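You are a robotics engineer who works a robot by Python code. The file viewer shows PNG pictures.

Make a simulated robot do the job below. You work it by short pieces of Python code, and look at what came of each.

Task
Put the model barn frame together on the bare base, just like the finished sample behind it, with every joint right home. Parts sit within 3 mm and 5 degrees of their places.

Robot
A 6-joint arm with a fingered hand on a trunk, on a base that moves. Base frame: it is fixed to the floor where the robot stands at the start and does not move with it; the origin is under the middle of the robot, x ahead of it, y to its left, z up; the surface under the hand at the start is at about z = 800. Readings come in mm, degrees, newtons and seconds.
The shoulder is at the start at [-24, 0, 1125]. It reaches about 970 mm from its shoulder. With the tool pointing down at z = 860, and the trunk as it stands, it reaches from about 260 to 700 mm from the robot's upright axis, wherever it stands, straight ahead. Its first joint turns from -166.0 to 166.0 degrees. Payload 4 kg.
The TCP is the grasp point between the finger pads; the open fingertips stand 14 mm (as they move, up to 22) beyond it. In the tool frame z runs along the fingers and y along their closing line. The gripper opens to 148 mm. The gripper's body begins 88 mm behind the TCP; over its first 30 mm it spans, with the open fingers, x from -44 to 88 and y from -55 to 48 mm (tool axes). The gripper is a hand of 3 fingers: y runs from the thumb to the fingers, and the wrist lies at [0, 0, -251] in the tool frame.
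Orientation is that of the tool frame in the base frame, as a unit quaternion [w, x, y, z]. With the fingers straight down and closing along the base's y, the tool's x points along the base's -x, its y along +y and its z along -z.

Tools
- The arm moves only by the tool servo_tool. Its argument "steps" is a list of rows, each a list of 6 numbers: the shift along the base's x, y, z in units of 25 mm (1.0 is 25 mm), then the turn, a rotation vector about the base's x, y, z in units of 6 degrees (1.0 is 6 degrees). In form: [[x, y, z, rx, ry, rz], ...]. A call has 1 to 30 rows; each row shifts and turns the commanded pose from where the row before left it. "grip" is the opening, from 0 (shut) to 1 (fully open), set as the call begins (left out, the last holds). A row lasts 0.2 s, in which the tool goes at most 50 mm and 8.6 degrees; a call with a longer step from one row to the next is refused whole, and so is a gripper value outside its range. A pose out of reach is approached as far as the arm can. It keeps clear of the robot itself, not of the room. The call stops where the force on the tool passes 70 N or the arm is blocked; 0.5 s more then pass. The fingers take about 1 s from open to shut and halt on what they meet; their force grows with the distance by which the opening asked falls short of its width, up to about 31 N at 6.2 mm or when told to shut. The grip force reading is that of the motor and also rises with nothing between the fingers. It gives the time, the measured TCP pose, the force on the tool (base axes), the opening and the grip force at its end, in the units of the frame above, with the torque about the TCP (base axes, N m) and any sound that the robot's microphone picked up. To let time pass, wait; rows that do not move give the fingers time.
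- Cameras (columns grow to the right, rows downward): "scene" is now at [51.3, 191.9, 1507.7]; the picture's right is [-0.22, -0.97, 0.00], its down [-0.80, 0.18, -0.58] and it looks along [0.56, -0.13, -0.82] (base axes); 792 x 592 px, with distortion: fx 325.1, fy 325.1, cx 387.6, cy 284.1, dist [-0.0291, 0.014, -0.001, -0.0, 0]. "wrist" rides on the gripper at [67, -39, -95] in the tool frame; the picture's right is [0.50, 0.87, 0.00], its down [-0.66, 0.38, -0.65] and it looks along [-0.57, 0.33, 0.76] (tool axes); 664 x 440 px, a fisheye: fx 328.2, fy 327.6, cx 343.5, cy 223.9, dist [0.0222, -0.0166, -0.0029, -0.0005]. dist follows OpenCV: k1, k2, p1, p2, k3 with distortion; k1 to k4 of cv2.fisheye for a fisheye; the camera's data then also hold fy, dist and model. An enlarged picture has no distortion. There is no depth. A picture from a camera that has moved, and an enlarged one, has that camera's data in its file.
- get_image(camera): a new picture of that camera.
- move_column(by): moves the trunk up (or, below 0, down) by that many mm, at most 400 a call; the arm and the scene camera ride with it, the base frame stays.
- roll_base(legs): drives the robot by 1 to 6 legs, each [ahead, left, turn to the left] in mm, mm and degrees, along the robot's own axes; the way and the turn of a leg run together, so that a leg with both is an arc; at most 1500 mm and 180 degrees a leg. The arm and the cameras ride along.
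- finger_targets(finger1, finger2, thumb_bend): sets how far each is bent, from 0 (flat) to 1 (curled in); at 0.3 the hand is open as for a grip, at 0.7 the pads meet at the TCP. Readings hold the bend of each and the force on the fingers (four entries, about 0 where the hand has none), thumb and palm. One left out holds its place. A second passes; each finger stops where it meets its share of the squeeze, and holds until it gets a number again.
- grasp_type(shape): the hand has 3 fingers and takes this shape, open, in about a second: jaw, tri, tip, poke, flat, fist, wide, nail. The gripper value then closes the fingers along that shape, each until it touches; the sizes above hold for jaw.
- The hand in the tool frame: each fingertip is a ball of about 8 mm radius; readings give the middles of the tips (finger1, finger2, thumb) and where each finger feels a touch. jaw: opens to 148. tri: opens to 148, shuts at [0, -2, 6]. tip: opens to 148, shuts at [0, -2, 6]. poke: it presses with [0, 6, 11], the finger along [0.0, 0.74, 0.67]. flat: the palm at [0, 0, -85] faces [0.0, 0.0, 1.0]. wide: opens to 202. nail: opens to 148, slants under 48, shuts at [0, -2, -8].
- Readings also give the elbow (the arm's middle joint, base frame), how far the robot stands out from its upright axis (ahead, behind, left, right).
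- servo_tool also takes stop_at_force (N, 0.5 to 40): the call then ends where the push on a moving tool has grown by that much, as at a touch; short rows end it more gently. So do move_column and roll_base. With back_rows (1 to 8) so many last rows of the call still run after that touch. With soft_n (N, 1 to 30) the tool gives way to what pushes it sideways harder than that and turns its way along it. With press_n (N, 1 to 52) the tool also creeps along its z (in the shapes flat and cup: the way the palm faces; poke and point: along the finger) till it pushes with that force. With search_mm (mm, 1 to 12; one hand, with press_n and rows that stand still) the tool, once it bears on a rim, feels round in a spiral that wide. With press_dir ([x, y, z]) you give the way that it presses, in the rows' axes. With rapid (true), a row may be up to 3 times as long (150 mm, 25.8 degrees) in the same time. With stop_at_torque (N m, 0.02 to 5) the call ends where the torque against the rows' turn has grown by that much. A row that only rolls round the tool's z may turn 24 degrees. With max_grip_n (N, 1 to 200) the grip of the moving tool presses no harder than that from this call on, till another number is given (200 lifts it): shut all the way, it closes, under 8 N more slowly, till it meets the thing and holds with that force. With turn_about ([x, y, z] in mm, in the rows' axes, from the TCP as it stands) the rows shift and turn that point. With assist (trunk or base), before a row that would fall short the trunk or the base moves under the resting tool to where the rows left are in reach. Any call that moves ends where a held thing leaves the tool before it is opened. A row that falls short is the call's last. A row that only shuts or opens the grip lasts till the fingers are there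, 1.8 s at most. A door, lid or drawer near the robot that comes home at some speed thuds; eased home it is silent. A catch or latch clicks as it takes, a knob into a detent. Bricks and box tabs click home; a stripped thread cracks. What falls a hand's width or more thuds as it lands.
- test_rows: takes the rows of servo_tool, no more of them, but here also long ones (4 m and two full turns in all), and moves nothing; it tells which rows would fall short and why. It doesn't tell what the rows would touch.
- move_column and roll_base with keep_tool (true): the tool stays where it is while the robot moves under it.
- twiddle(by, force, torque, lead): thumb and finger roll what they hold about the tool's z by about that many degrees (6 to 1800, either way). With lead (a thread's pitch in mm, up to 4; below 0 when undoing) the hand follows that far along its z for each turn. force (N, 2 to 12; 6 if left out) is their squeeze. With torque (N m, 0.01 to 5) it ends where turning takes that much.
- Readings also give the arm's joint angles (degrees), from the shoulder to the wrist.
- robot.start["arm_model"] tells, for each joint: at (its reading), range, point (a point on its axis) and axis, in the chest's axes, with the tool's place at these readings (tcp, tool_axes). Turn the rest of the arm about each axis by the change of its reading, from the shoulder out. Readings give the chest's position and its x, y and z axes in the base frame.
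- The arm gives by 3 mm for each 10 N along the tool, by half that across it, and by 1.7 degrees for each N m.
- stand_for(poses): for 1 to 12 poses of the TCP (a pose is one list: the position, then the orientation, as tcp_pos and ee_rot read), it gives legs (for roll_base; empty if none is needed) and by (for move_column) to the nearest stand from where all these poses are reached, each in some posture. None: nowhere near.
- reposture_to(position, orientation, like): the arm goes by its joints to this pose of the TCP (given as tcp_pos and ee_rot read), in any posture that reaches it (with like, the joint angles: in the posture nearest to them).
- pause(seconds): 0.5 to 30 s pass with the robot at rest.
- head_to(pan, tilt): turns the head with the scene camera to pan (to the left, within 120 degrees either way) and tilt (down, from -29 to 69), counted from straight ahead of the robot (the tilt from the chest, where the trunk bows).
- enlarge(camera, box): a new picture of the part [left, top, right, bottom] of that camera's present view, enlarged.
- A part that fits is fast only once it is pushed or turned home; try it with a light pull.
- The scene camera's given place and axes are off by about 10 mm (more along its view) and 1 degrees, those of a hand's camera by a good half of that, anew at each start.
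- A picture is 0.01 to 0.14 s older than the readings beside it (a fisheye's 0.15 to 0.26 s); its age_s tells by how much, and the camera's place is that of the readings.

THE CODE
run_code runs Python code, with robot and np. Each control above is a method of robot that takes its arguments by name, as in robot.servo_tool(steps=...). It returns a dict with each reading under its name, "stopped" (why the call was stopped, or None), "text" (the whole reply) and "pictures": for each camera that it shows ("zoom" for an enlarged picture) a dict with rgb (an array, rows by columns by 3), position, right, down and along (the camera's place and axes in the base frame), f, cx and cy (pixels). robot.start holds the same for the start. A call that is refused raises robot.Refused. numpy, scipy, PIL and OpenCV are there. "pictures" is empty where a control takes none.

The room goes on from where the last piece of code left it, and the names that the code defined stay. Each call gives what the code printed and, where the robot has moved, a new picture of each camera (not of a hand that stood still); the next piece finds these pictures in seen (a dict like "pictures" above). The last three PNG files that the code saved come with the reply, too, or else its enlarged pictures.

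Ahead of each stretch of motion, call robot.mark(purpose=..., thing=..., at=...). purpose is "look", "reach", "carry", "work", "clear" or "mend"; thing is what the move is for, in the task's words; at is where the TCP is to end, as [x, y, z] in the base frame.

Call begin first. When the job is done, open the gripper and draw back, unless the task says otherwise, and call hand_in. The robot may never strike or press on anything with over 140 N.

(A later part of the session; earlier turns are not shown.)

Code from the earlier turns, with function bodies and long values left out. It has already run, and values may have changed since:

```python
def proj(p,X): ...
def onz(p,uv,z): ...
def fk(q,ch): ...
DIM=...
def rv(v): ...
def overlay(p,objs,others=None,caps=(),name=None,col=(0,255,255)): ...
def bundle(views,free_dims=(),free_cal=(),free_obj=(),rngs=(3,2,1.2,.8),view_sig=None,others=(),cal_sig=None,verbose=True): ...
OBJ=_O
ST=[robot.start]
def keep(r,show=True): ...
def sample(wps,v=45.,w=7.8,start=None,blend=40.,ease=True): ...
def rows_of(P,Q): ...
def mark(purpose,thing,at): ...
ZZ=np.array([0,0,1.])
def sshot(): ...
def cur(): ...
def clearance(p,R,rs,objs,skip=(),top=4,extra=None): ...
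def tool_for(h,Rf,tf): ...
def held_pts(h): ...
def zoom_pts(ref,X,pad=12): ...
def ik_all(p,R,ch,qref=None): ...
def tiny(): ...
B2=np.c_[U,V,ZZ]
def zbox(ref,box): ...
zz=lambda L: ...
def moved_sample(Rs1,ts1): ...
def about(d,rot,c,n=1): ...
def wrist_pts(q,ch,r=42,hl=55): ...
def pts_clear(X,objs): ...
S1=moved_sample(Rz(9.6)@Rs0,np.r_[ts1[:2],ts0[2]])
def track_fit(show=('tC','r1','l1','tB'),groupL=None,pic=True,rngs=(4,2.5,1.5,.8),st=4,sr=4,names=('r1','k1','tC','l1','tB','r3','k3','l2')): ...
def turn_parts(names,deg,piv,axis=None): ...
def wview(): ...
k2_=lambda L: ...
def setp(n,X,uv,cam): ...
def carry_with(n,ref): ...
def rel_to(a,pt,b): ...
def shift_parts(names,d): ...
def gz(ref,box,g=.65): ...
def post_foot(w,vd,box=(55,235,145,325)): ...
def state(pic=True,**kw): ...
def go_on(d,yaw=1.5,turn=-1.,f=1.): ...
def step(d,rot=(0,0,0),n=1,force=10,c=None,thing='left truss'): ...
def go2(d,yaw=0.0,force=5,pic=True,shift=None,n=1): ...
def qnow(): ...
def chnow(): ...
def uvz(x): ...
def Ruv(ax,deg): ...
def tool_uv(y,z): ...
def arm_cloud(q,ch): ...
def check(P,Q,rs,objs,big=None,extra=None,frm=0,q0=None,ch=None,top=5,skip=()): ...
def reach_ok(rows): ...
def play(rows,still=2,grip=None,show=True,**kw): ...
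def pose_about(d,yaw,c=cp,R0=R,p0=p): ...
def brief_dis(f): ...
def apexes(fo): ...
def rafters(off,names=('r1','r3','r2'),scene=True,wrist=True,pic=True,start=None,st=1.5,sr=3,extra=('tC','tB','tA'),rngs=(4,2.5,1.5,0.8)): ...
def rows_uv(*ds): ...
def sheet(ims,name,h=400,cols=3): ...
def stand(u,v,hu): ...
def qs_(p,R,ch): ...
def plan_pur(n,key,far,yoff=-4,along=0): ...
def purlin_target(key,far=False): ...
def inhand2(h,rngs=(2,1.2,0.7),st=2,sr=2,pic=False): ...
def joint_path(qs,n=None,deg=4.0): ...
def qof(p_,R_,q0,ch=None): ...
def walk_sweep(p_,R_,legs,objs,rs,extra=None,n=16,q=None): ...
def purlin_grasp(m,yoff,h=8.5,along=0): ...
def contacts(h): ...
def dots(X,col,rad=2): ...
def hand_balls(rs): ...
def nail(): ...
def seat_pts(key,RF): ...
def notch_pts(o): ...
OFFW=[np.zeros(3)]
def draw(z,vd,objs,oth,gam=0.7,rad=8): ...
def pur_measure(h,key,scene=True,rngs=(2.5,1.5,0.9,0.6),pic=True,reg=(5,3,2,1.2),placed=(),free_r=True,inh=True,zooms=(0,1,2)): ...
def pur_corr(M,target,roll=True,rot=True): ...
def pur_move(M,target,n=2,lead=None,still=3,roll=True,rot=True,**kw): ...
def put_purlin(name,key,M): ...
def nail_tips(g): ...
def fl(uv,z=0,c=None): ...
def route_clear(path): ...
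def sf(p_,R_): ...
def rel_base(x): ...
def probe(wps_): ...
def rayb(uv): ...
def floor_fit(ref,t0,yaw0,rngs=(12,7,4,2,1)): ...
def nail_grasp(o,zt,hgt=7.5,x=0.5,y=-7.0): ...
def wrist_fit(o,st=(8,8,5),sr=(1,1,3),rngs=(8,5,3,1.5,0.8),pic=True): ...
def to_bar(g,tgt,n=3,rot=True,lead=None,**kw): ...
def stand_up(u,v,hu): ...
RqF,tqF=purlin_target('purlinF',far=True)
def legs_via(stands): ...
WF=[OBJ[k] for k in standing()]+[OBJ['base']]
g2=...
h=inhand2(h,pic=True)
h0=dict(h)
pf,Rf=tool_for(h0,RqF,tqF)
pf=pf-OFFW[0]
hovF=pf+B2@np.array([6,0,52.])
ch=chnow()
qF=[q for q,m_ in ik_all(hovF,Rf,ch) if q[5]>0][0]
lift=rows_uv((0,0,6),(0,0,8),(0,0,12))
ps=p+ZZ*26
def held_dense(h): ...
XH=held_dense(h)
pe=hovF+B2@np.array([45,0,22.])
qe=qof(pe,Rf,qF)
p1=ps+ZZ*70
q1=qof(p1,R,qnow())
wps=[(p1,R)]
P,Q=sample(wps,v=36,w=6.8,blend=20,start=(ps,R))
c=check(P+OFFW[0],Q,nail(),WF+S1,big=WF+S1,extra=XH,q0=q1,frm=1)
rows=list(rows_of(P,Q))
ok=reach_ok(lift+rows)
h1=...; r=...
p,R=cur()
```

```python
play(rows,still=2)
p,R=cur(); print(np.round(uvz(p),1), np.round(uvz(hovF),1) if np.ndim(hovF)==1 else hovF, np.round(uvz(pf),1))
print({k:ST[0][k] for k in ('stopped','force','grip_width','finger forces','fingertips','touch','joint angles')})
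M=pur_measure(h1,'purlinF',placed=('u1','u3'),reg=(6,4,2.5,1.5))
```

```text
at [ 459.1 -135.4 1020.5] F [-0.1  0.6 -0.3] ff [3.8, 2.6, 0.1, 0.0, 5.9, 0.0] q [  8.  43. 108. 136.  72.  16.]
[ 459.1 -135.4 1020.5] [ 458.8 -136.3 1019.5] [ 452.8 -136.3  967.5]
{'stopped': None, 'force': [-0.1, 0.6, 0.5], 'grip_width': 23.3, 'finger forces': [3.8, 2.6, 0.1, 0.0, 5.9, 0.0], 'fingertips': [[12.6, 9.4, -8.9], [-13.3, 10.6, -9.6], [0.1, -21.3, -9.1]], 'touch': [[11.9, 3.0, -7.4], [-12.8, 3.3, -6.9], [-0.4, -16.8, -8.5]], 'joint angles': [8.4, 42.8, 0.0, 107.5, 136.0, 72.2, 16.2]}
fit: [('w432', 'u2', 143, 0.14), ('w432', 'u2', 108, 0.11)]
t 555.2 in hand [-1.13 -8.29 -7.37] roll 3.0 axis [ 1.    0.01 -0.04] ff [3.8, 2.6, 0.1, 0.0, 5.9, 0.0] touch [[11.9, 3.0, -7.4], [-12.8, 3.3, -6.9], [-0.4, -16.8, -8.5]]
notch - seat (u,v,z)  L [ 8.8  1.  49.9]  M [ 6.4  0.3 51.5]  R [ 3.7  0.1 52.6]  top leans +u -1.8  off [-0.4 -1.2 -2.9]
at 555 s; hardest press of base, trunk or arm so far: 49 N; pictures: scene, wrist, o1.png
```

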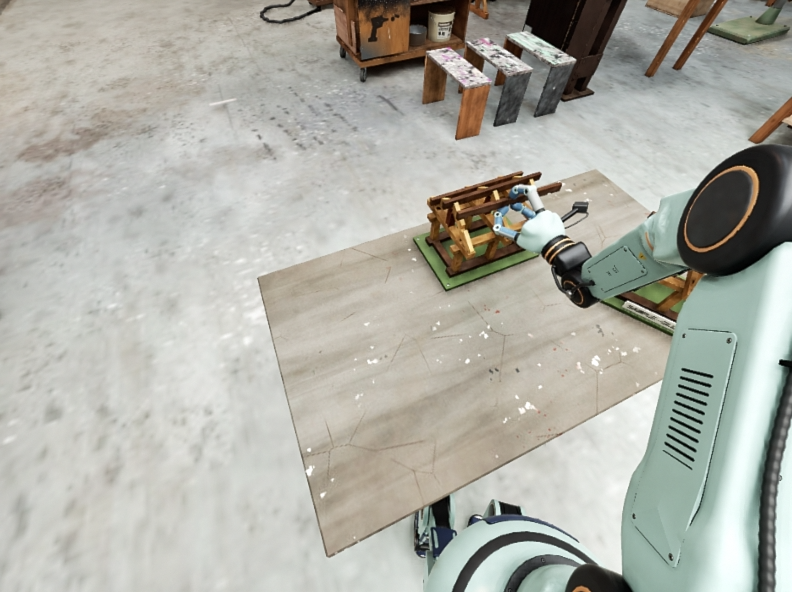

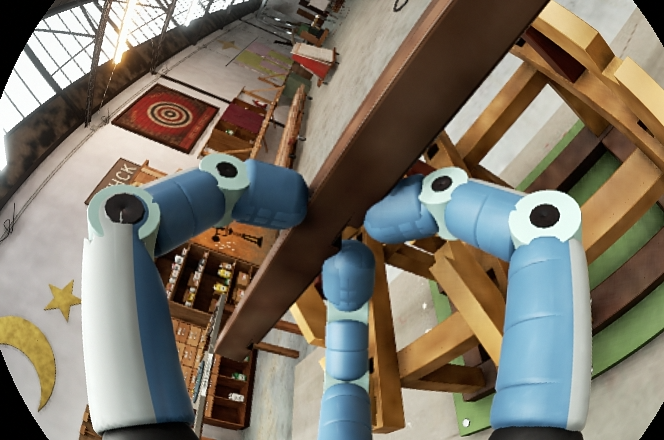

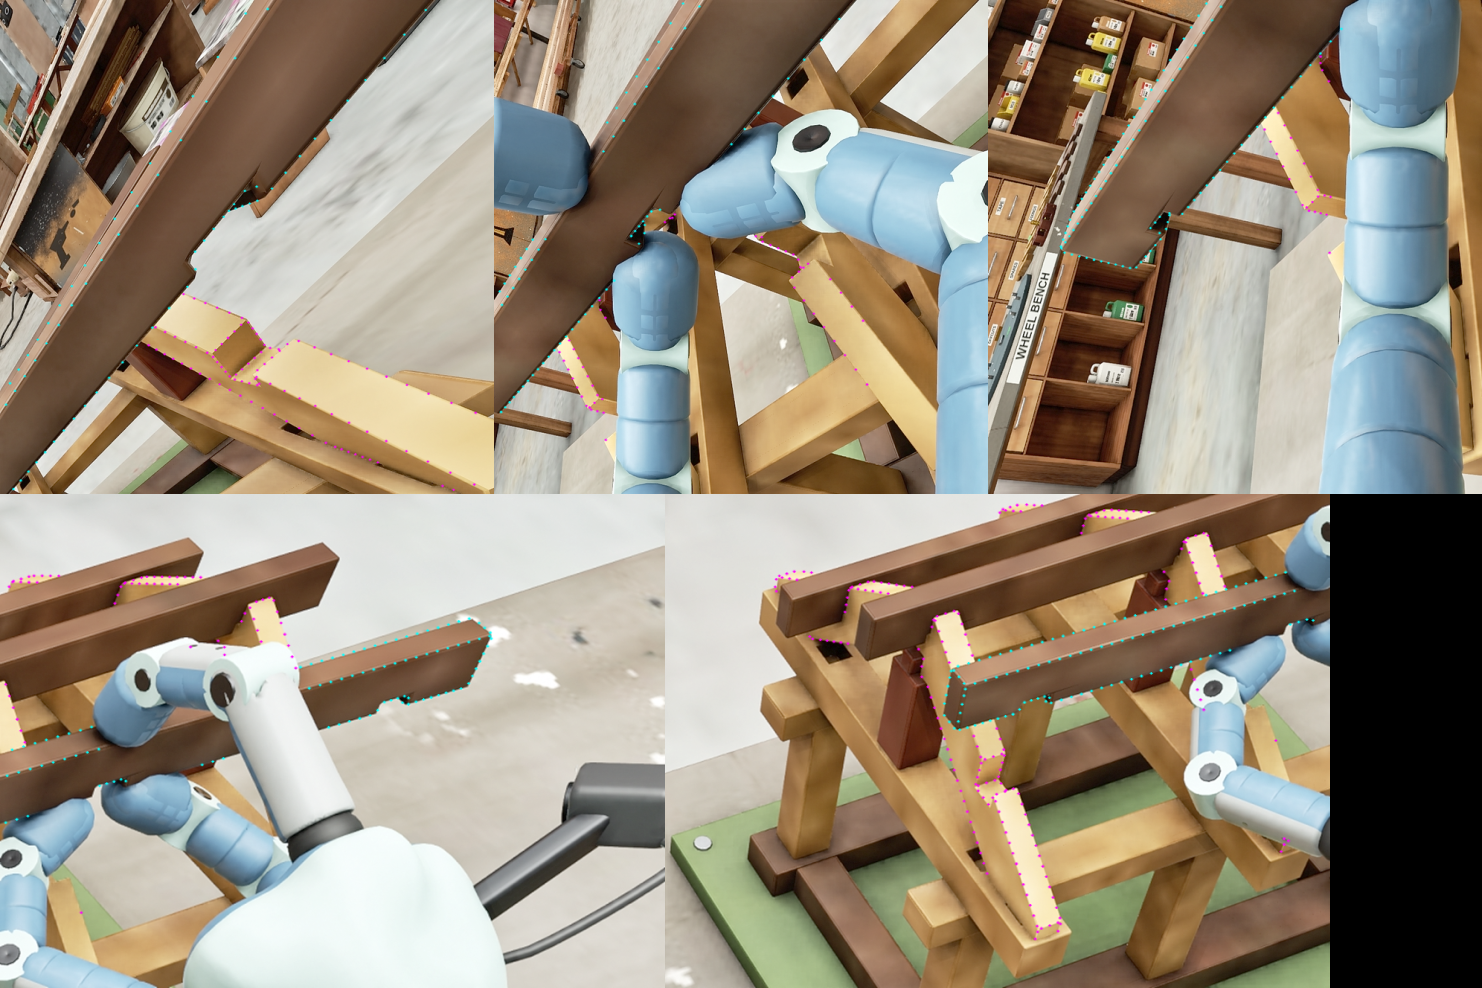

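```python
import inspect
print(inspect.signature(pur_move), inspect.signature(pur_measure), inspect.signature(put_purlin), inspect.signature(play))
brief_dis(pur_move)
print(M.keys())
tiny()
```

```text
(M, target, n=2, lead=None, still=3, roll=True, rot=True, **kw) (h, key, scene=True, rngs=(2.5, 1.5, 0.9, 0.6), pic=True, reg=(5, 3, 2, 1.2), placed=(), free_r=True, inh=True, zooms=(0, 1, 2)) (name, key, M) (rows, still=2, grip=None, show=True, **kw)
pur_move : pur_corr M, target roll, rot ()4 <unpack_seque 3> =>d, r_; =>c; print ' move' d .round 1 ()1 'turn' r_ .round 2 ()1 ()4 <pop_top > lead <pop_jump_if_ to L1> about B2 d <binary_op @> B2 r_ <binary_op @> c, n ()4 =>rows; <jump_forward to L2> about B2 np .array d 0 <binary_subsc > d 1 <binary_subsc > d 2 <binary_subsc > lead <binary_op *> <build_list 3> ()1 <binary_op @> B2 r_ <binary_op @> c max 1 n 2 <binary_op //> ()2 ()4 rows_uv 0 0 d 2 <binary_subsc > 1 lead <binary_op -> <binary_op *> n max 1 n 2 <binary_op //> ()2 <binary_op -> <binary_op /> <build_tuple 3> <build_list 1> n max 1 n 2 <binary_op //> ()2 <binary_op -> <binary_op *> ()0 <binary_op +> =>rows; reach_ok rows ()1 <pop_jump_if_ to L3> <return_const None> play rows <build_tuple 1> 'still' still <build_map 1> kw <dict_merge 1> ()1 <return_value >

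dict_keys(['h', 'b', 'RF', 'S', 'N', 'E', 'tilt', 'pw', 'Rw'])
at 555 s; hardest press of base, trunk or arm so far: 49 N; pictures: o1.png
```

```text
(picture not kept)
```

```python
pur_move(M,(1.0,0.3,30),n=5,lead=0.5)
M=pur_measure(M['h'],'purlinF',placed=('u1','u3'),reg=(6,4,2.5,1.5))
```

```text
move [ -5.3  -0.3 -21.3] turn [0.74 1.77 1.38]
 test_rows: every row is in reach
fingertips at the last pose, as now be
  at [ 455.9 -134.7  998.6] F [-0.   0.3 -0.2] ff [3.6, 2.4, 0.1, 0.0, 5.5, 0.0] q [  9.  47. 104. 135.  76.  14.]
fit: [('w435', 'u2', 146, 0.07), ('w435', 'u2', 114, 0.06)]
t 556.9 in hand [-0.36 -7.75 -6.48] roll 0.5 axis [ 1.    0.   -0.03] ff [3.6, 2.4, 0.1, 0.0, 5.5, 0.0] touch [[12.3, 2.7, -8.0], [-13.2, 3.1, -6.8], [0.5, -16.8, -9.5]]
notch - seat (u,v,z)  L [ 3.1  1.3 31.8]  M [ 2.5  0.7 30.9]  R [ 1.7  0.6 29.7]  top leans +u -0.2  off [-1.4 -1.5 -1.6]
at 557 s; hardest press of base, trunk or arm so far: 49 N; pictures: scene, wrist, o1.png
```

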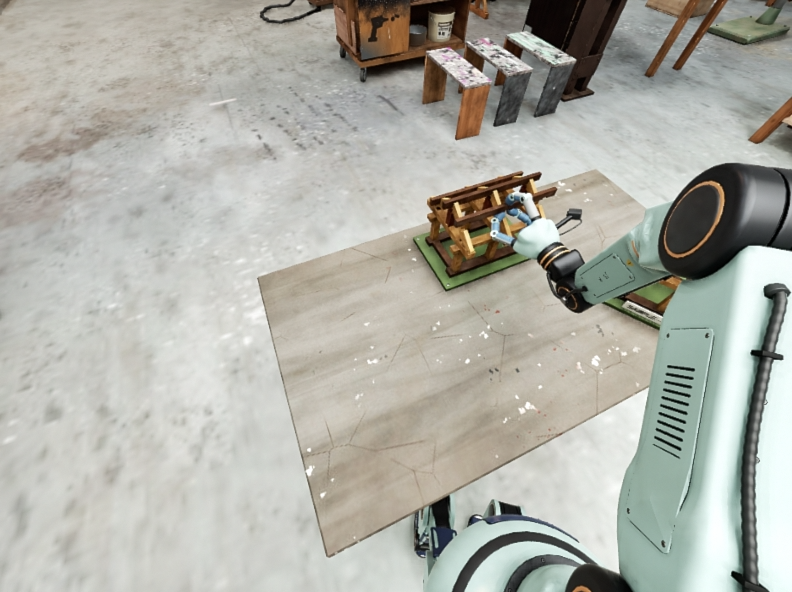

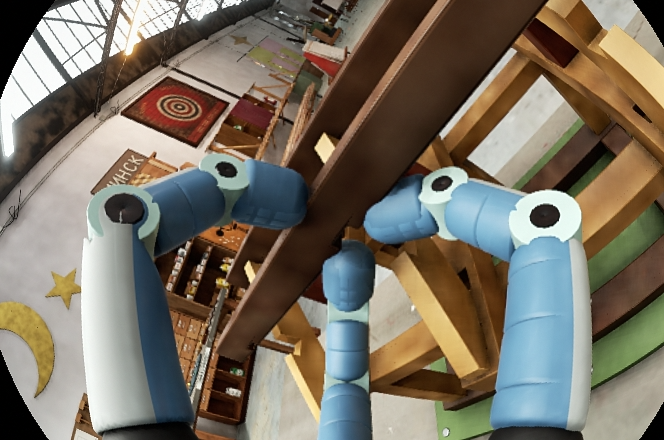

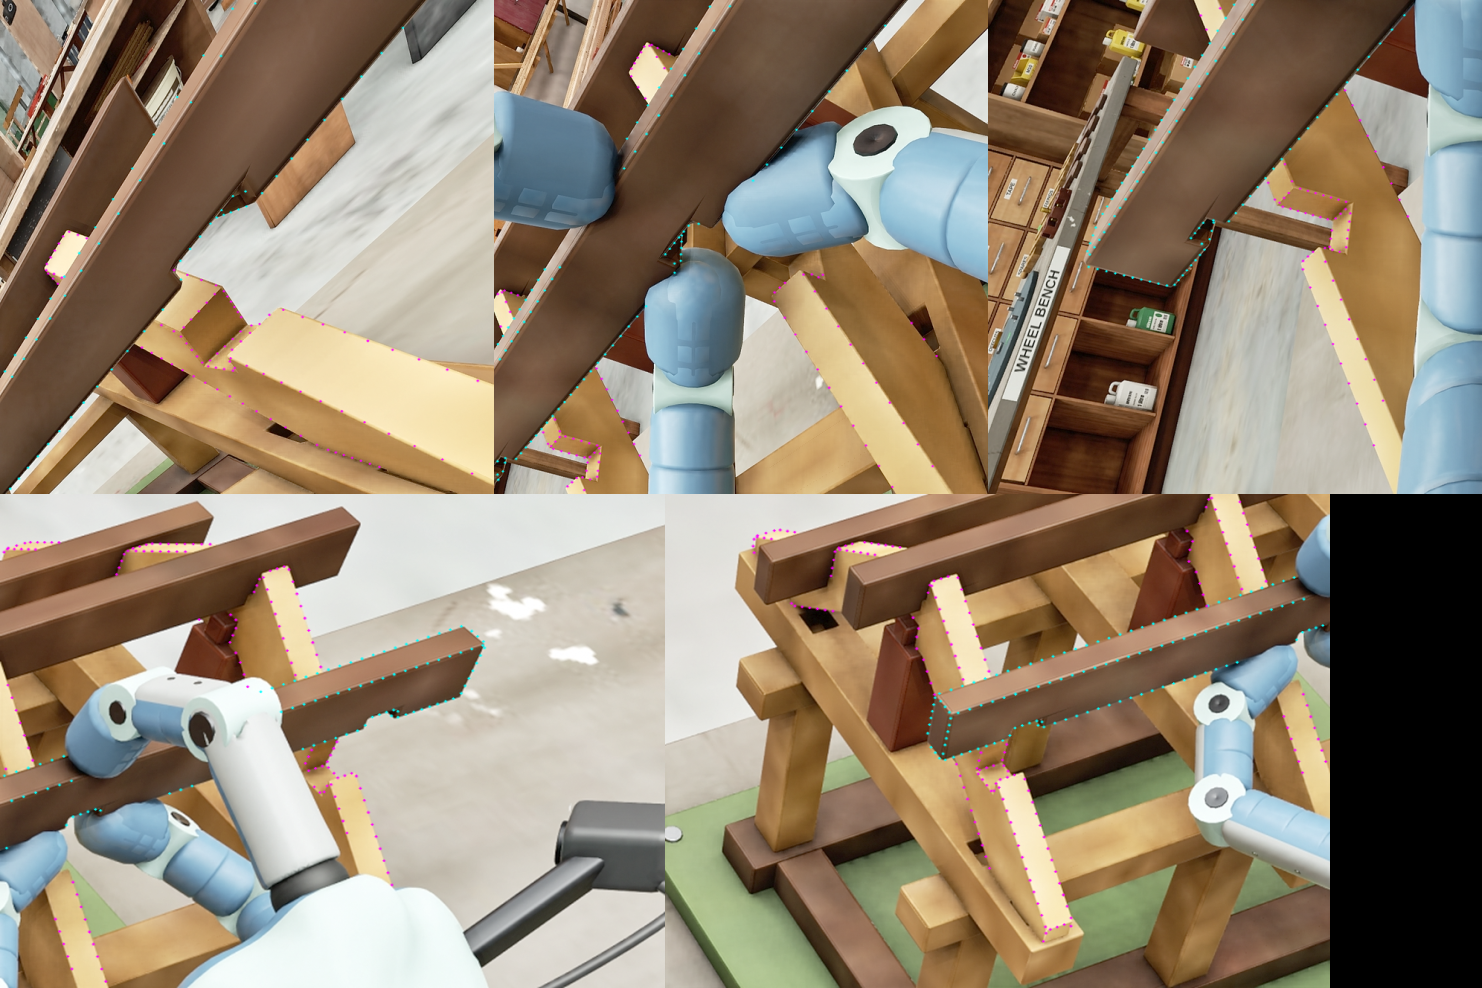

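```python
print(DIM if len(str(DIM))<1500 else list(DIM)[:30])
p,R=cur()
for t in ST[0]['fingertips']: print(np.round(uvz(p+R@np.array(t)),1))
print('S',np.round(M['S'],1)); print('N',np.round(M['N'],1)); print(M['b'])
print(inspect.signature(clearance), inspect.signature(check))
tiny()
```

```text
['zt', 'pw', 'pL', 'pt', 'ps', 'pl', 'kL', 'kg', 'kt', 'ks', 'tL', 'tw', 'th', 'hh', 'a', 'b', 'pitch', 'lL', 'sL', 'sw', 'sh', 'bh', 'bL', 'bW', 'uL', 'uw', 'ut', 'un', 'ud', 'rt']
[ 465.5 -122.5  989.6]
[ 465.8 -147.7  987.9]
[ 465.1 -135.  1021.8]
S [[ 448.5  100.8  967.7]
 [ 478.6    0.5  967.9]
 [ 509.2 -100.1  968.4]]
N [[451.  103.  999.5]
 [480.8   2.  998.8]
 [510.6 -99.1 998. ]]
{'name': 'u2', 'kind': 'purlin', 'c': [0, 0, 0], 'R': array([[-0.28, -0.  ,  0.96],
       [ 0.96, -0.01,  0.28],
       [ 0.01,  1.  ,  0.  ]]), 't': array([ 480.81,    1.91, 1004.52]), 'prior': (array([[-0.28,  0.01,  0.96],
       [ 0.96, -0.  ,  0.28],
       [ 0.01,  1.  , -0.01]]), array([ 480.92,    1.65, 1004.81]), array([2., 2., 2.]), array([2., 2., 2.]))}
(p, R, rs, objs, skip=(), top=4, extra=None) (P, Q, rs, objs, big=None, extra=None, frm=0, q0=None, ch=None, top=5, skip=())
at 557 s; hardest press of base, trunk or arm so far: 49 N; pictures: o1.png
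```

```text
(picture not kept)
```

```python
print({k:np.round(DIM[k],1) for k in ('uL','uw','ut','un','ud','rt')})
print('S uvz',[np.round(uvz(s),1) for s in M['S']]); print('N uvz',[np.round(uvz(s),1) for s in M['N']])
print([o['name'] for o in WF])
print(np.round(uvz(OBJ['r2']['t']),1) if 'r2' in OBJ else list(OBJ))
brief_dis(pur_measure)
tiny()
```

```text
{'uL': np.float64(269.7), 'uw': np.float64(19.5), 'ut': np.float64(9.5), 'un': np.float64(11.2), 'ud': np.float64(4.0), 'rt': np.float64(9.5)}
S uvz [array([458.5, -32.4, 967.7]), array([ 458.6, -137.1,  967.9]), array([ 458.9, -242.3,  968.4])]
N uvz [array([461.6, -31.1, 999.5]), array([ 461.1, -136.4,  998.8]), array([ 460.5, -241.7,  998. ])]
['pA', 'tA', 'pB', 'k1', 'k2', 'pC', 'pD', 'pE', 'pF', 'k3', 'l1', 'l2', 'tB', 'tC', 'u1', 'r1', 'r2', 'r3', 'u3', 'base']
[ 404.  -242.3  939.7]
pur_measure : inh <pop_jump_if_ to L1> inhand2 h ()1 =>h; wshot ()0 =>w0; camtool w0 ()1 <unpack_seque 2> =>p0, R0; shifted w0 OFFW 0 <binary_subsc > ()2 =>w; <build_map 0> =>RF; ('r1', 'r3', 'r2') <get_iter > <for_iter to L3> =>k; dict OBJ k <binary_subsc > ()1 =>o; o 'R' <binary_subsc > .copy ()0 o 'R' =>; o 't' <binary_subsc > .copy ()0 o 't' =>; <build_list 0> (0, 0, 0) <list_extend 1> o 'c' =>; o 'R' <binary_subsc > .copy ()0 o 't' <binary_subsc > .copy ()0 np .array <build_list 0> (0.35, 0.35, 0.2) <list_extend 1> ()1 np .full 3 0.35 ()2 <build_tuple 4> o 'prior' =>; o RF, k =>; <jump_backwar to L2> <end_for > <pop_top > standing ()0 <get_iter > <fast_and_cle k> <swap 2> <build_list 0> <swap 2> <get_iter > <for_iter to L7> =>k, k; RF <contains_op 1> <pop_jump_if_ to L5> <jump_backwar to L4> OBJ k <binary_subsc > 'kind' <binary_subsc > 'purlin' <compare_op bool(!=)> <pop_jump_if_ to L6> <jump_backwar to L4> OBJ k <binary_subsc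 > <list_append 2> <jump_backwar to L4> <end_for > <pop_top > <swap 2> =>k; placed <get_iter > <fast_and_cle k> <swap 2> <build_list 0> <swap 2> <get_iter > <for_iter to L9> =>k; OBJ k <binary_subsc > <list_append 2> <jump_backwar to L8> <end_for > <pop_top > <swap 2> =>k; <binary_op +> OBJ 'base' <binary_subsc > <build_list 1> <binary_op +> =>fx; fx <get_iter > <fast_and_cle o> <swap 2> <build_list 0> <swap 2> <get_iter > <for_iter to L12> =>o; o 'kind' <binary_subsc > ('tie', 'plate', 'purlin') <contains_op 0> <pop_jump_if_ to L11> o OBJ 'base' <binary_subsc > <is_op 0> <pop_jump_if_ to L11> <jump_backwar to L10> o <list_append 2> <jump_backwar to L10> <end_for > <pop_top > =>fxs; =>o; dict h 'name' <binary_subsc > 'purlin' <build_list 0> (0, 0, 0) <list_extend 1> ('name', 'kind', 'c') ()3 =>b; R0, h 'Rt' <binary_subsc > <binary_op @> b 'R' =>; p0 OFFW 0 <binary_subsc > <binary_op +> R0, h 'tt' <binary_subsc > <binary_op @> <binary_op +> b 't' =>; fx list RF .values ()0 ()1 <binary_op +> b <build_list 1> <binary_op +> =>oth; bundle w fxs list RF .values ()0 ()1 <binary_op +> <build_tuple 2> <build_list 1> reg (4, 0.7) oth False ('rngs', 'view_sig', 'others', 'verbose') ()5 =>r; dict r 'VD' <binary_subsc > ()1 =>VD; fixcam cal w ()1 VD w 'vid' <binary_subsc > <binary_subsc > ()2 =>wc; camR wc ()1 .T camR cal w ()1 ()1 <binary_op @> =>Rw; wc 'position' <binary_subsc > Rw p0 OFFW 0 <binary_subsc > <binary_op +> cal w ()1 'position' <binary_subsc > <binary_op -> <binary_op @> <binary_op +> =>pw; Rw R0 <binary_op @> h 'Rt' <binary_subsc > <binary_op @> b 'R' =>; pw Rw R0 <binary_op @> h 'tt' <binary_subsc > <binary_op @> <binary_op +> b 't' =>; b 'R' <binary_subsc > .copy ()0 b 't' <binary_subsc > .copy ()0 np .full 3 2.0 ()2 np .full 3 2.0 ()2 <build_tuple 4> b 'prior' =>;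 seat_pts key, RF ()2 =>S; notch_pts b ()1 =>N; w fxs list RF .values ()0 ()1 <binary_op +> b <build_list 1> <binary_op +> <build_tuple 2> <build_list 1> =>vs; <build_list 0> =>show; zooms <get_iter > <for_iter to L16> =>i; zoom_pts w S i <binary_subsc > N i <binary_subsc > <build_list 2> 32 ()3 =>z; z <pop_jump_if_ to L15> <jump_backwar to L13> vs .append z fxs list RF .values ()0 ()1 <binary_op +> b <build_list 1> <binary_op +> <build_tuple 2> ()1 <pop_top > show .append z ()1 <pop_top > <jump_backwar to L13> <end_for > <pop_top > scene <pop_jump_if_ to L20> sshot ()0 =>s; zoom_obj s OBJ 'base' <binary_subsc > 35 ()3 =>zb; bundle zb fxs list RF .values ()0 ()1 <binary_op +> <build_tuple 2> <build_list 1> reg (5, 0.6) oth False ('rngs', 'view_sig', 'others', 'verbose') ()5 =>r2; VD .update r2 'VD' <binary_subsc > ()1 <pop_top > vs .append zb fxs list RF .values ()0 ()1 <binary_op +> b <build_list 1> <binary_op +> <build_tuple 2> ()1 <pop_top > (0, 2) <get_iter > <for_iter to L19> =>i; zoom_pts s S i <binary_subsc > N i <binary_subsc > <build_list 2> 70 ()3 =>z; z <pop_jump_if_ to L18> <jump_backwar to L17> vs .append z fxs list RF .values ()0 ()1 <binary_op +> b <build_list 1> <binary_op +> <build_tuple 2> ()1 <pop_top > show .append z ()1 <pop_top > <jump_backwar to L17> <end_for > <pop_top > bundle vs b <build_list 1> free_r <pop_jump_if_ to L21> list RF .values ()0 ()1 <jump_forward to L22> <build_list 0> <binary_op +> rngs (4, 0.7) oth False VD ('free_obj', 'rngs', 'view_sig', 'others', 'verbose', 'VD0') ()7 =>r; seat_pts key, RF ()2 =>S; notch_pts b ()1 =>N; N S <binary_op -> B2 <binary_op @> =>E; fixcam cal w ()1 r 'VD' <binary_subsc > w 'vid' <binary_subsc > <binary_subsc > ()2 =>wc; camR wc ()1 .T camR cal w ()1 ()1 <binary_op @> =>Rw; wc 'position' <binary_subsc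 > Rw p0 OFFW 0 <binary_subsc > <binary_op +> cal w ()1 'position' <binary_subsc > <binary_op -> <binary_op @> <binary_op +> =>pw; pw p0 <binary_op -> OFFW 0 =>; np .degrees np .arcsin b 'R' <binary_subsc > None None <build_slice 2> 1 <build_tuple 2> <binary_subsc > U <binary_op @> ()1 ()1 =>tilt; print 'notch - seat (u,v,z)  L' E 0 <binary_subsc > .round 1 ()1 ' M' E 1 <binary_subsc > .round 1 ()1 ' R' E 2 <binary_subsc > .round 1 ()1 ' top leans +u %.1f' tilt <binary_op %> ' off' uvz OFFW 0 <binary_subsc > ()1 ()9 <pop_top > pic <pop_jump_if_ to L25> sheet show <get_iter > <fast_and_cle z> <swap 2> <build_list 0> <swap 2> <get_iter > <for_iter to L24> =>z;
at 557 s; hardest press of base, trunk or arm so far: 49 N; pictures: o1.png
```

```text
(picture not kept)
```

```python
mark('work','last purlin',pf)
pur_move(M,(1.0,0.1,12),n=6,lead=0.4,roll=False,stop_at_force=2.5)
print(ST[0]['stopped'])
M=pur_measure(M['h'],'purlinF',placed=('u1','u3'),reg=(6,4,2.5,1.5))
```

```text
move [ -1.4  -0.8 -18.8] turn [-0.58  0.    0.38]
 test_rows: every row is in reach
fingertips at the last pose, as now be
  at [ 451.9 -136.4  978.8] F [ 0.1 -0.2 -0.4] ff [3.8, 2.7, 0.1, 0.0, 5.4, 0.0] q [  8.  50. 103. 135.  76.  14.]
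None
fit: [('w438', 'u2', 144, 0.08), ('w438', 'u2', 113, 0.06)]
t 558.9 in hand [-0.17 -7.66 -6.41] roll 0.3 axis [ 1.    0.01 -0.03] ff [3.8, 2.7, 0.1, 0.0, 5.4, 0.0] touch [[11.1, 3.1, -7.8], [-12.2, 4.0, -7.1], [0.2, -16.6, -9.0]]
notch - seat (u,v,z)  L [-0.2  0.1  9.2]  M [ 0.  -0.4  9.4]  R [ 0.2 -0.6  9.5]  top leans +u -0.5  off [-0.1 -1.3 -3. ]
at 559 s; hardest press of base, trunk or arm so far: 49 N; pictures: scene, wrist, o1.png
```

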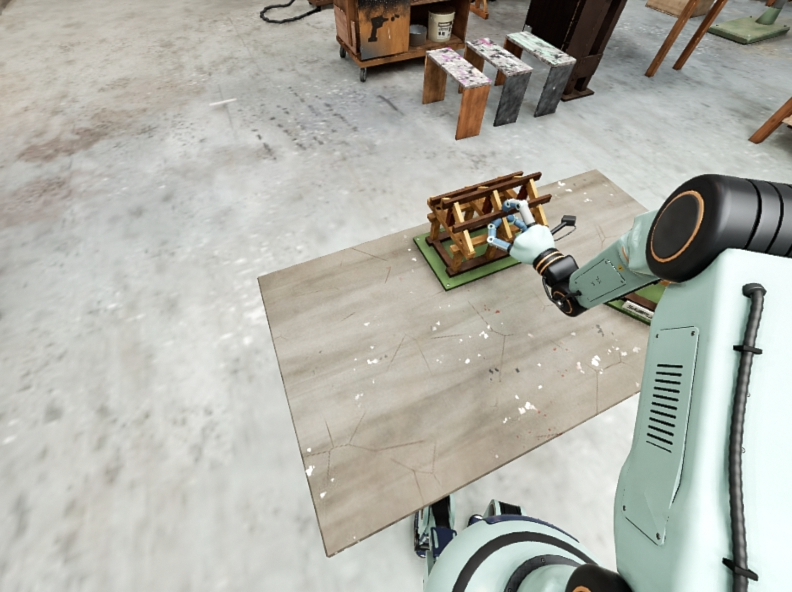

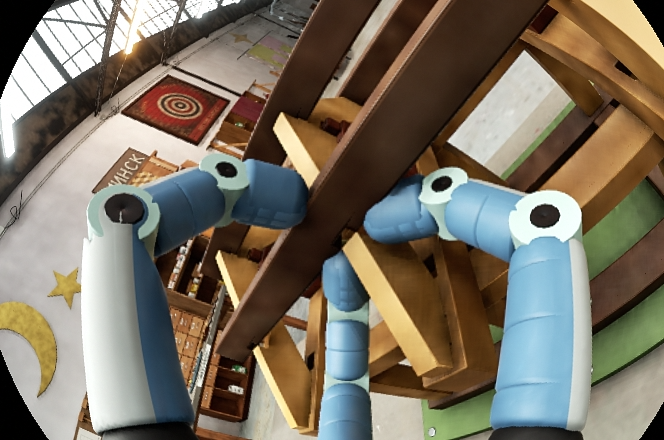

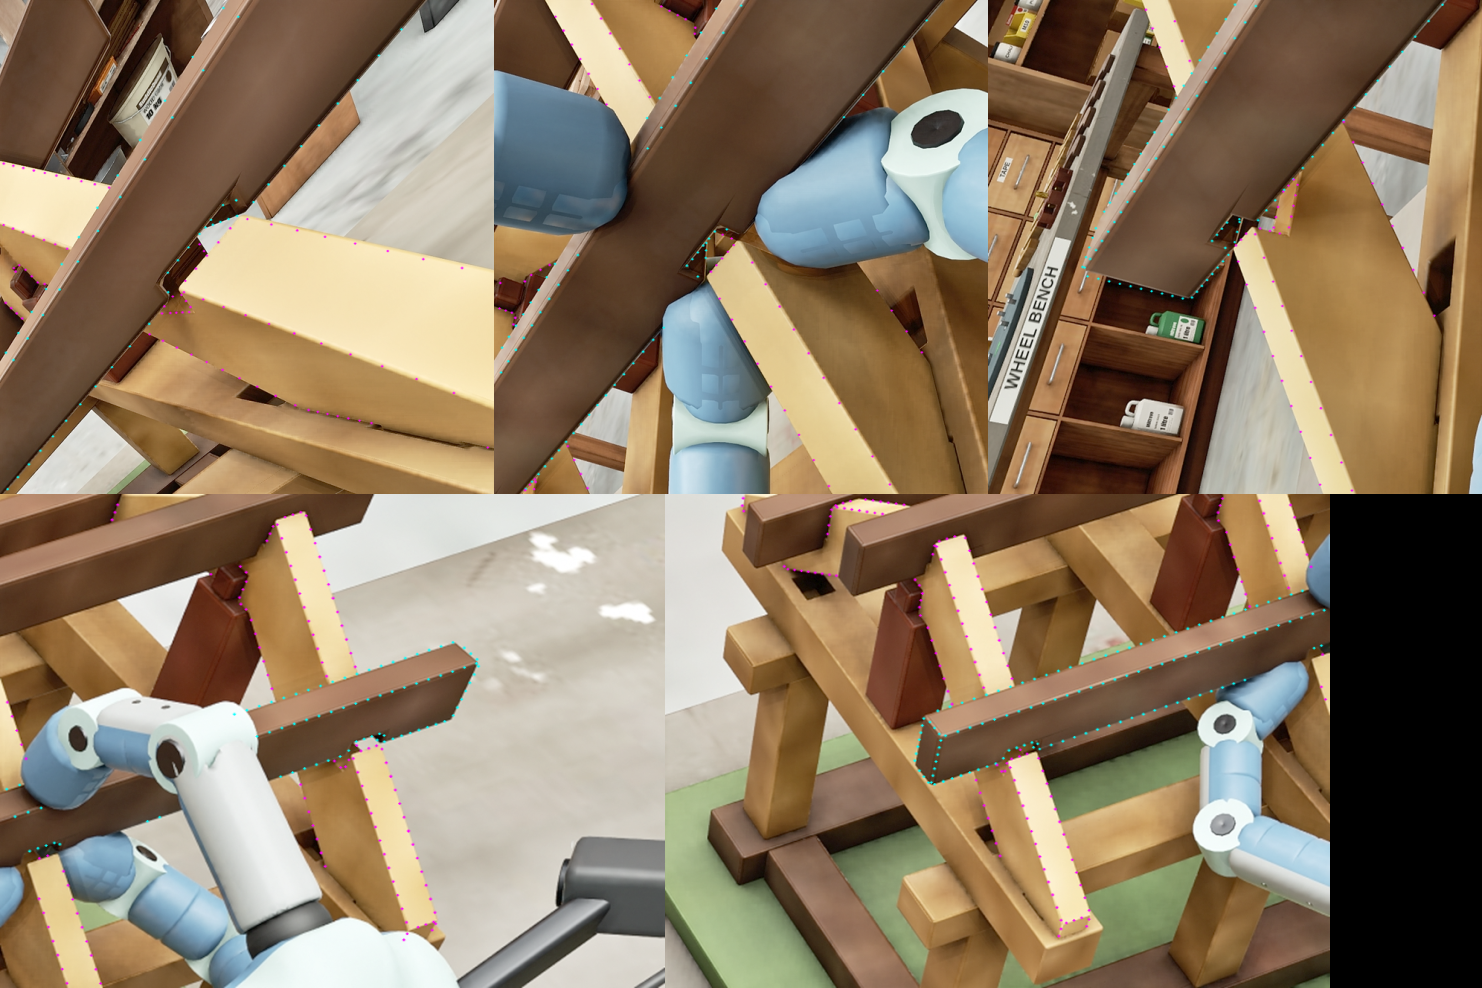

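```python
rows=rows_uv((0,0.3,-2),(0,0.1,-2),(0,0,-2),(0,0,-1.5),(0,0,-1.2),(0,0,-1.2),(0,0,-1.2))
if reach_ok(rows): play(rows,still=2,stop_at_force=2.5)
print(ST[0]['stopped'])
M=pur_measure(M['h'],'purlinF',placed=('u1','u3'),reg=(6,4,2.5,1.5))
```

```text
test_rows: every row is in reach
fingertips at the last pose, as now be
  STOPPED stopped in row 9: the force on the tool changed by as much as was asked; the commanded pose now lies on the row's line, as far along as the tool got
  at [ 453.9 -135.9  969.4] F [1.  0.1 2.3] ff [3.3, 2.3, 0.1, 0.0, 5.9, 0.0] q [  8.  52. 102. 135.  77.  14.]
stopped in row 9: the force on the tool changed by as much as was asked; the commanded pose now lies on the row's line, as far along as the tool got
fit: [('w441', 'u2', 128, 0.06), ('w441', 'u2', 108, 0.04)]
t 561.1 in hand [-0.35 -7.97 -6.42] roll 1.2 axis [ 1.    0.   -0.03] ff [3.3, 2.3, 0.1, 0.0, 5.9, 0.0] touch [[10.8, 2.7, -8.2], [-11.7, 3.5, -8.2], [0.2, -17.5, -8.7]]
notch - seat (u,v,z)  L [-0.3  0.6  0.5]  M [ 0.2 -0.4  0.8]  R [0.1 0.  0.7]  top leans +u 0.3  off [-1.9 -1.2 -2.4]
at 561 s; hardest press of base, trunk or arm so far: 49 N; pictures: scene, wrist, o1.png
```

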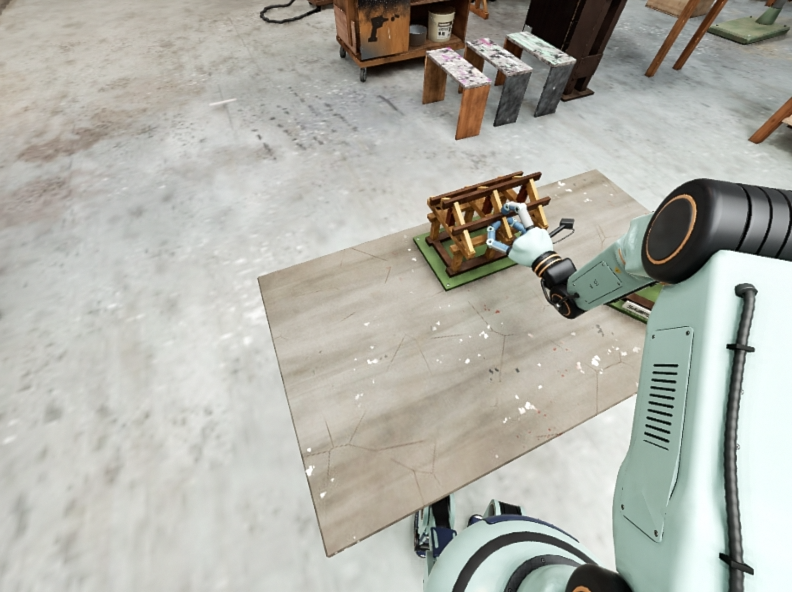

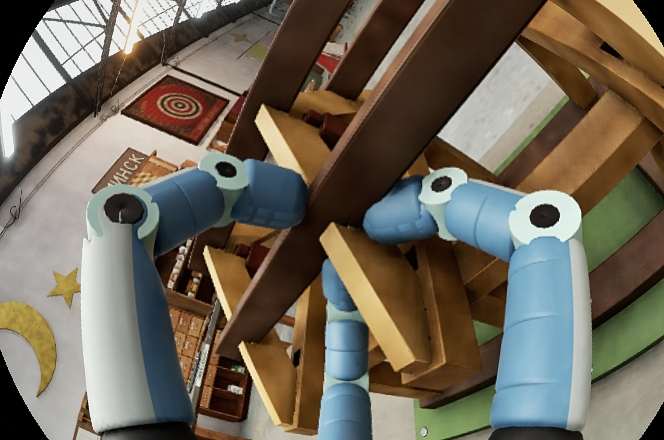

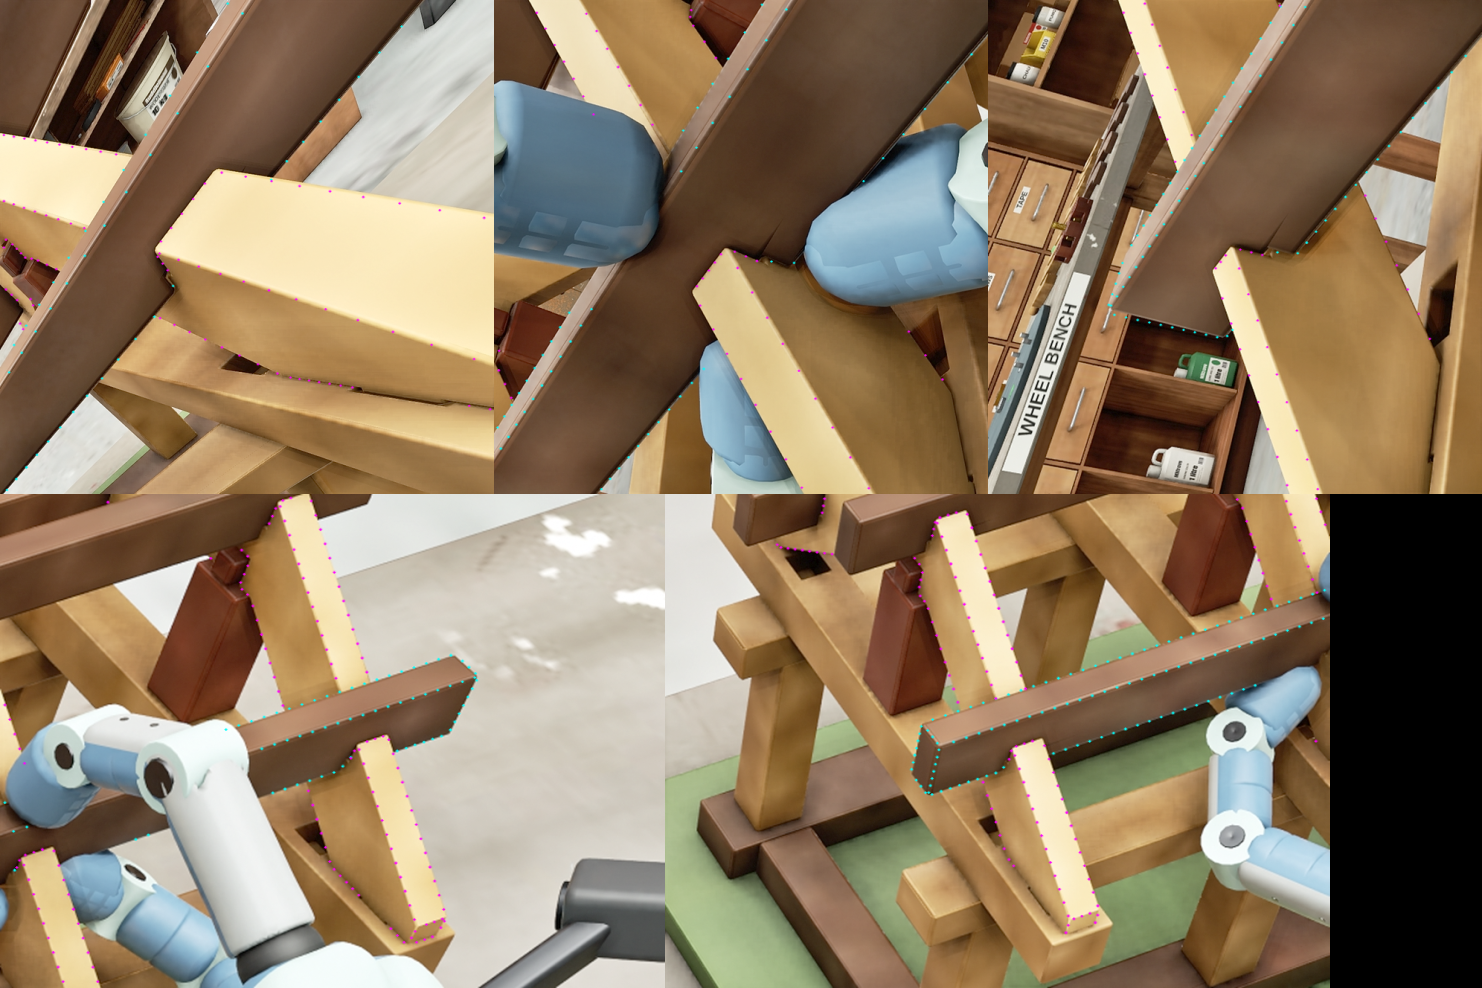

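```python
mark('clear','last purlin',cur()[0])
play([[0]*6],grip=0.29)
put_purlin('u2','purlinF',M)
M2=pur_measure(M['h'],'purlinF',placed=('u1','u3'),reg=(6,4,2.5,1.5),inh=False)
print({k:ST[0][k] for k in ('force','grip_width','finger forces','fingertips','touch')})
```

```text
at [ 450.6 -134.3  969. ] F [-0.  -0.1  0.1] ff [0.0, 0.0, 0.0, 0.0, 0.0, 0.0] q [  8.  52. 102. 135.  77.  14.]
notch - seat (u,v,z)  L [0.1 0.7 0.7]  M [ 0.4 -0.2  0.7]  R [0.4 0.  0.6]  top leans +u 1.4  off [ 0.6 -2.8 -1.8]
Traceback (most recent call last):
  File "code327", line 5, in <module>
    print({k:ST[0][k] for k in ('force','grip_width','finger forces','fingertips','touch')})
             ~~~~~^^^
KeyError: 'touch'
at 563 s; hardest press of base, trunk or arm so far: 49 N; pictures: scene, wrist, o1.png
```

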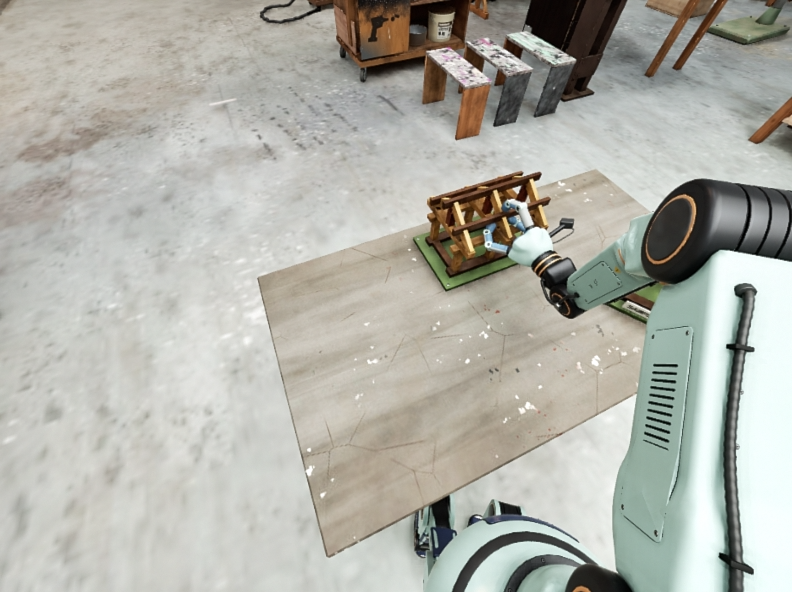

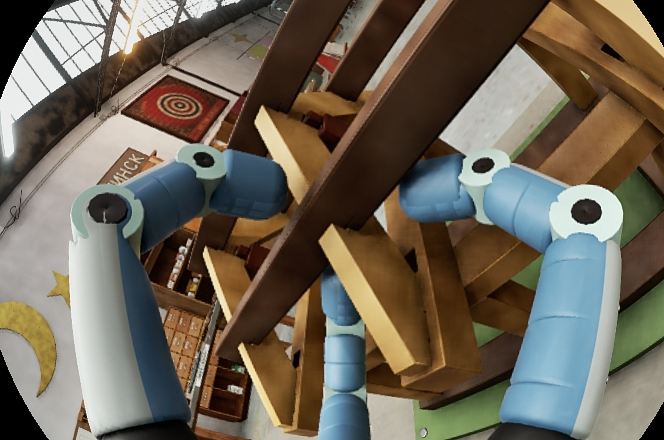

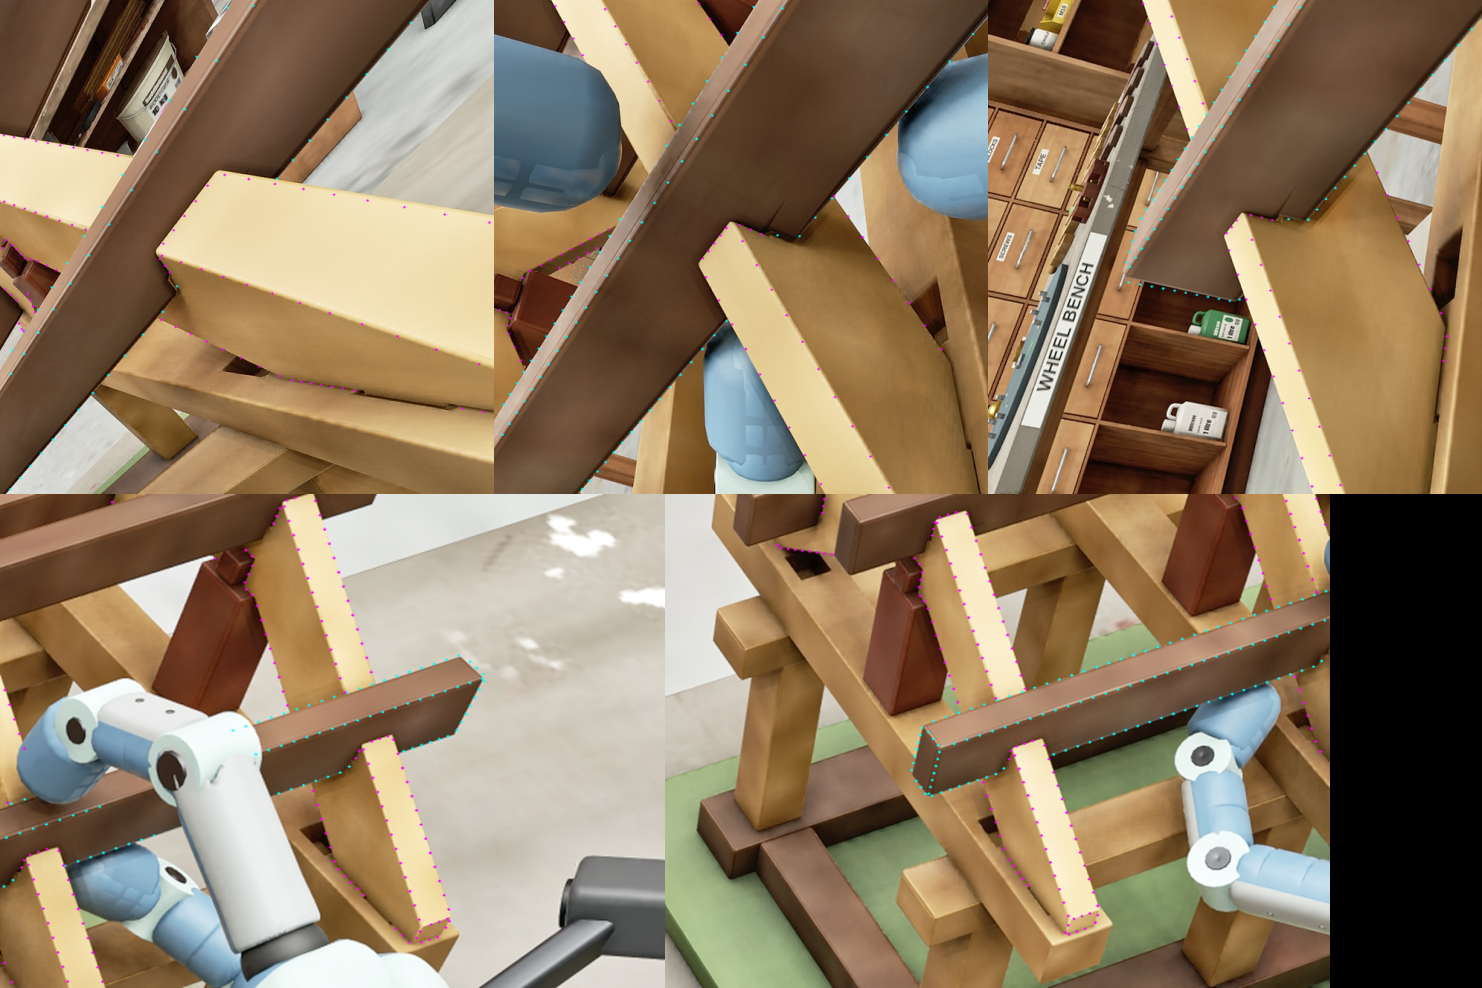

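```python
print({k:np.round(DIM[k],1) for k in ('bh','bL','bW','sL','sw','sh','a','b','tL','lL')})
print(type(S1), [ (o['name'],o['kind']) for o in S1] if isinstance(S1,list) else S1.keys())
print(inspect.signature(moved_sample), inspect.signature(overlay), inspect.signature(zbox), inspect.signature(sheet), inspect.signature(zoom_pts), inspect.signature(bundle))
s=sshot()
z=robot.enlarge(camera='scene',box=[560,240,700,345])['pictures']['zoom']
from PIL import Image
Image.fromarray(z['rgb']).save('o1.png')
```

```text
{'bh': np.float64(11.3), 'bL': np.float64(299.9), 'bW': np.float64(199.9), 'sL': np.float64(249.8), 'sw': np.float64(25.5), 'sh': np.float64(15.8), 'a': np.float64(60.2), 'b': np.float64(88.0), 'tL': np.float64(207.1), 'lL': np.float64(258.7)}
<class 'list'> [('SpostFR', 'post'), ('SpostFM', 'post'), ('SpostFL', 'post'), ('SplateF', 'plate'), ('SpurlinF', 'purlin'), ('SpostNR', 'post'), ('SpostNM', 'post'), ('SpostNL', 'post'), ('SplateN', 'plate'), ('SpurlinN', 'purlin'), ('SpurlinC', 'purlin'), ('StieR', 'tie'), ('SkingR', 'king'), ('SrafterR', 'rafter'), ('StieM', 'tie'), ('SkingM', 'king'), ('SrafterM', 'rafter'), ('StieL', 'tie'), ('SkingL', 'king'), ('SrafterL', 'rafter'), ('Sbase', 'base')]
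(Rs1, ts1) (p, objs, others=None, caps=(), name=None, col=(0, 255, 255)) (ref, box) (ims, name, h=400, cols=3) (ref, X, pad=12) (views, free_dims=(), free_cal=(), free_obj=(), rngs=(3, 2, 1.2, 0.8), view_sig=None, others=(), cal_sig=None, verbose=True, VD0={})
at 563 s; hardest press of base, trunk or arm so far: 49 N; pictures: o1.png
```

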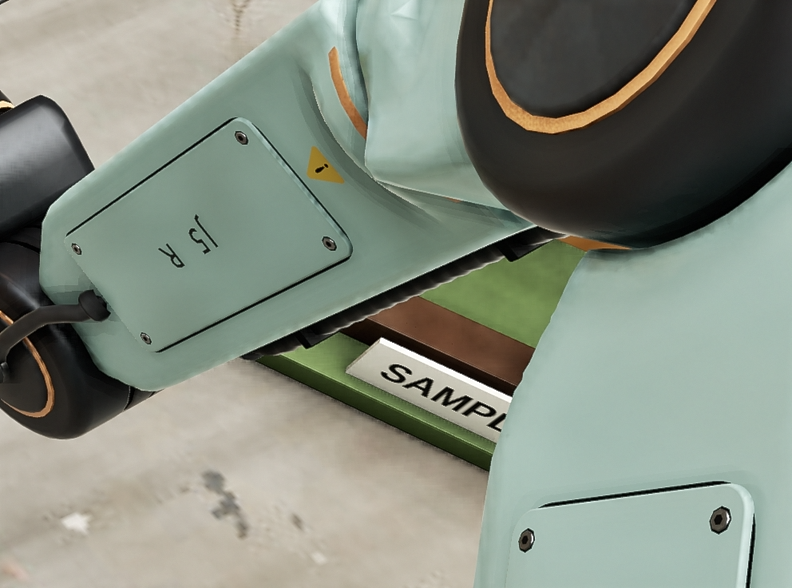

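```python
sb=[o for o in S1 if o['name']=='Sbase'][0]
print(sb['R'].round(3), sb['t'].round(1), sb['c'])
zz=zbox(s,[560,240,700,345])
im=overlay(zz,S1,others=S1,name='o1.png')
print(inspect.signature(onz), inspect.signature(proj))
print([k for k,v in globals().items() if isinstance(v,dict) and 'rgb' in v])
```

```text
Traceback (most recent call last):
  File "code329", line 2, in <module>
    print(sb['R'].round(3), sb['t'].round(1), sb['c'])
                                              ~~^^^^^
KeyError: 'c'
at 563 s; hardest press of base, trunk or arm so far: 49 N; pictures: none, as the robot has not moved
```

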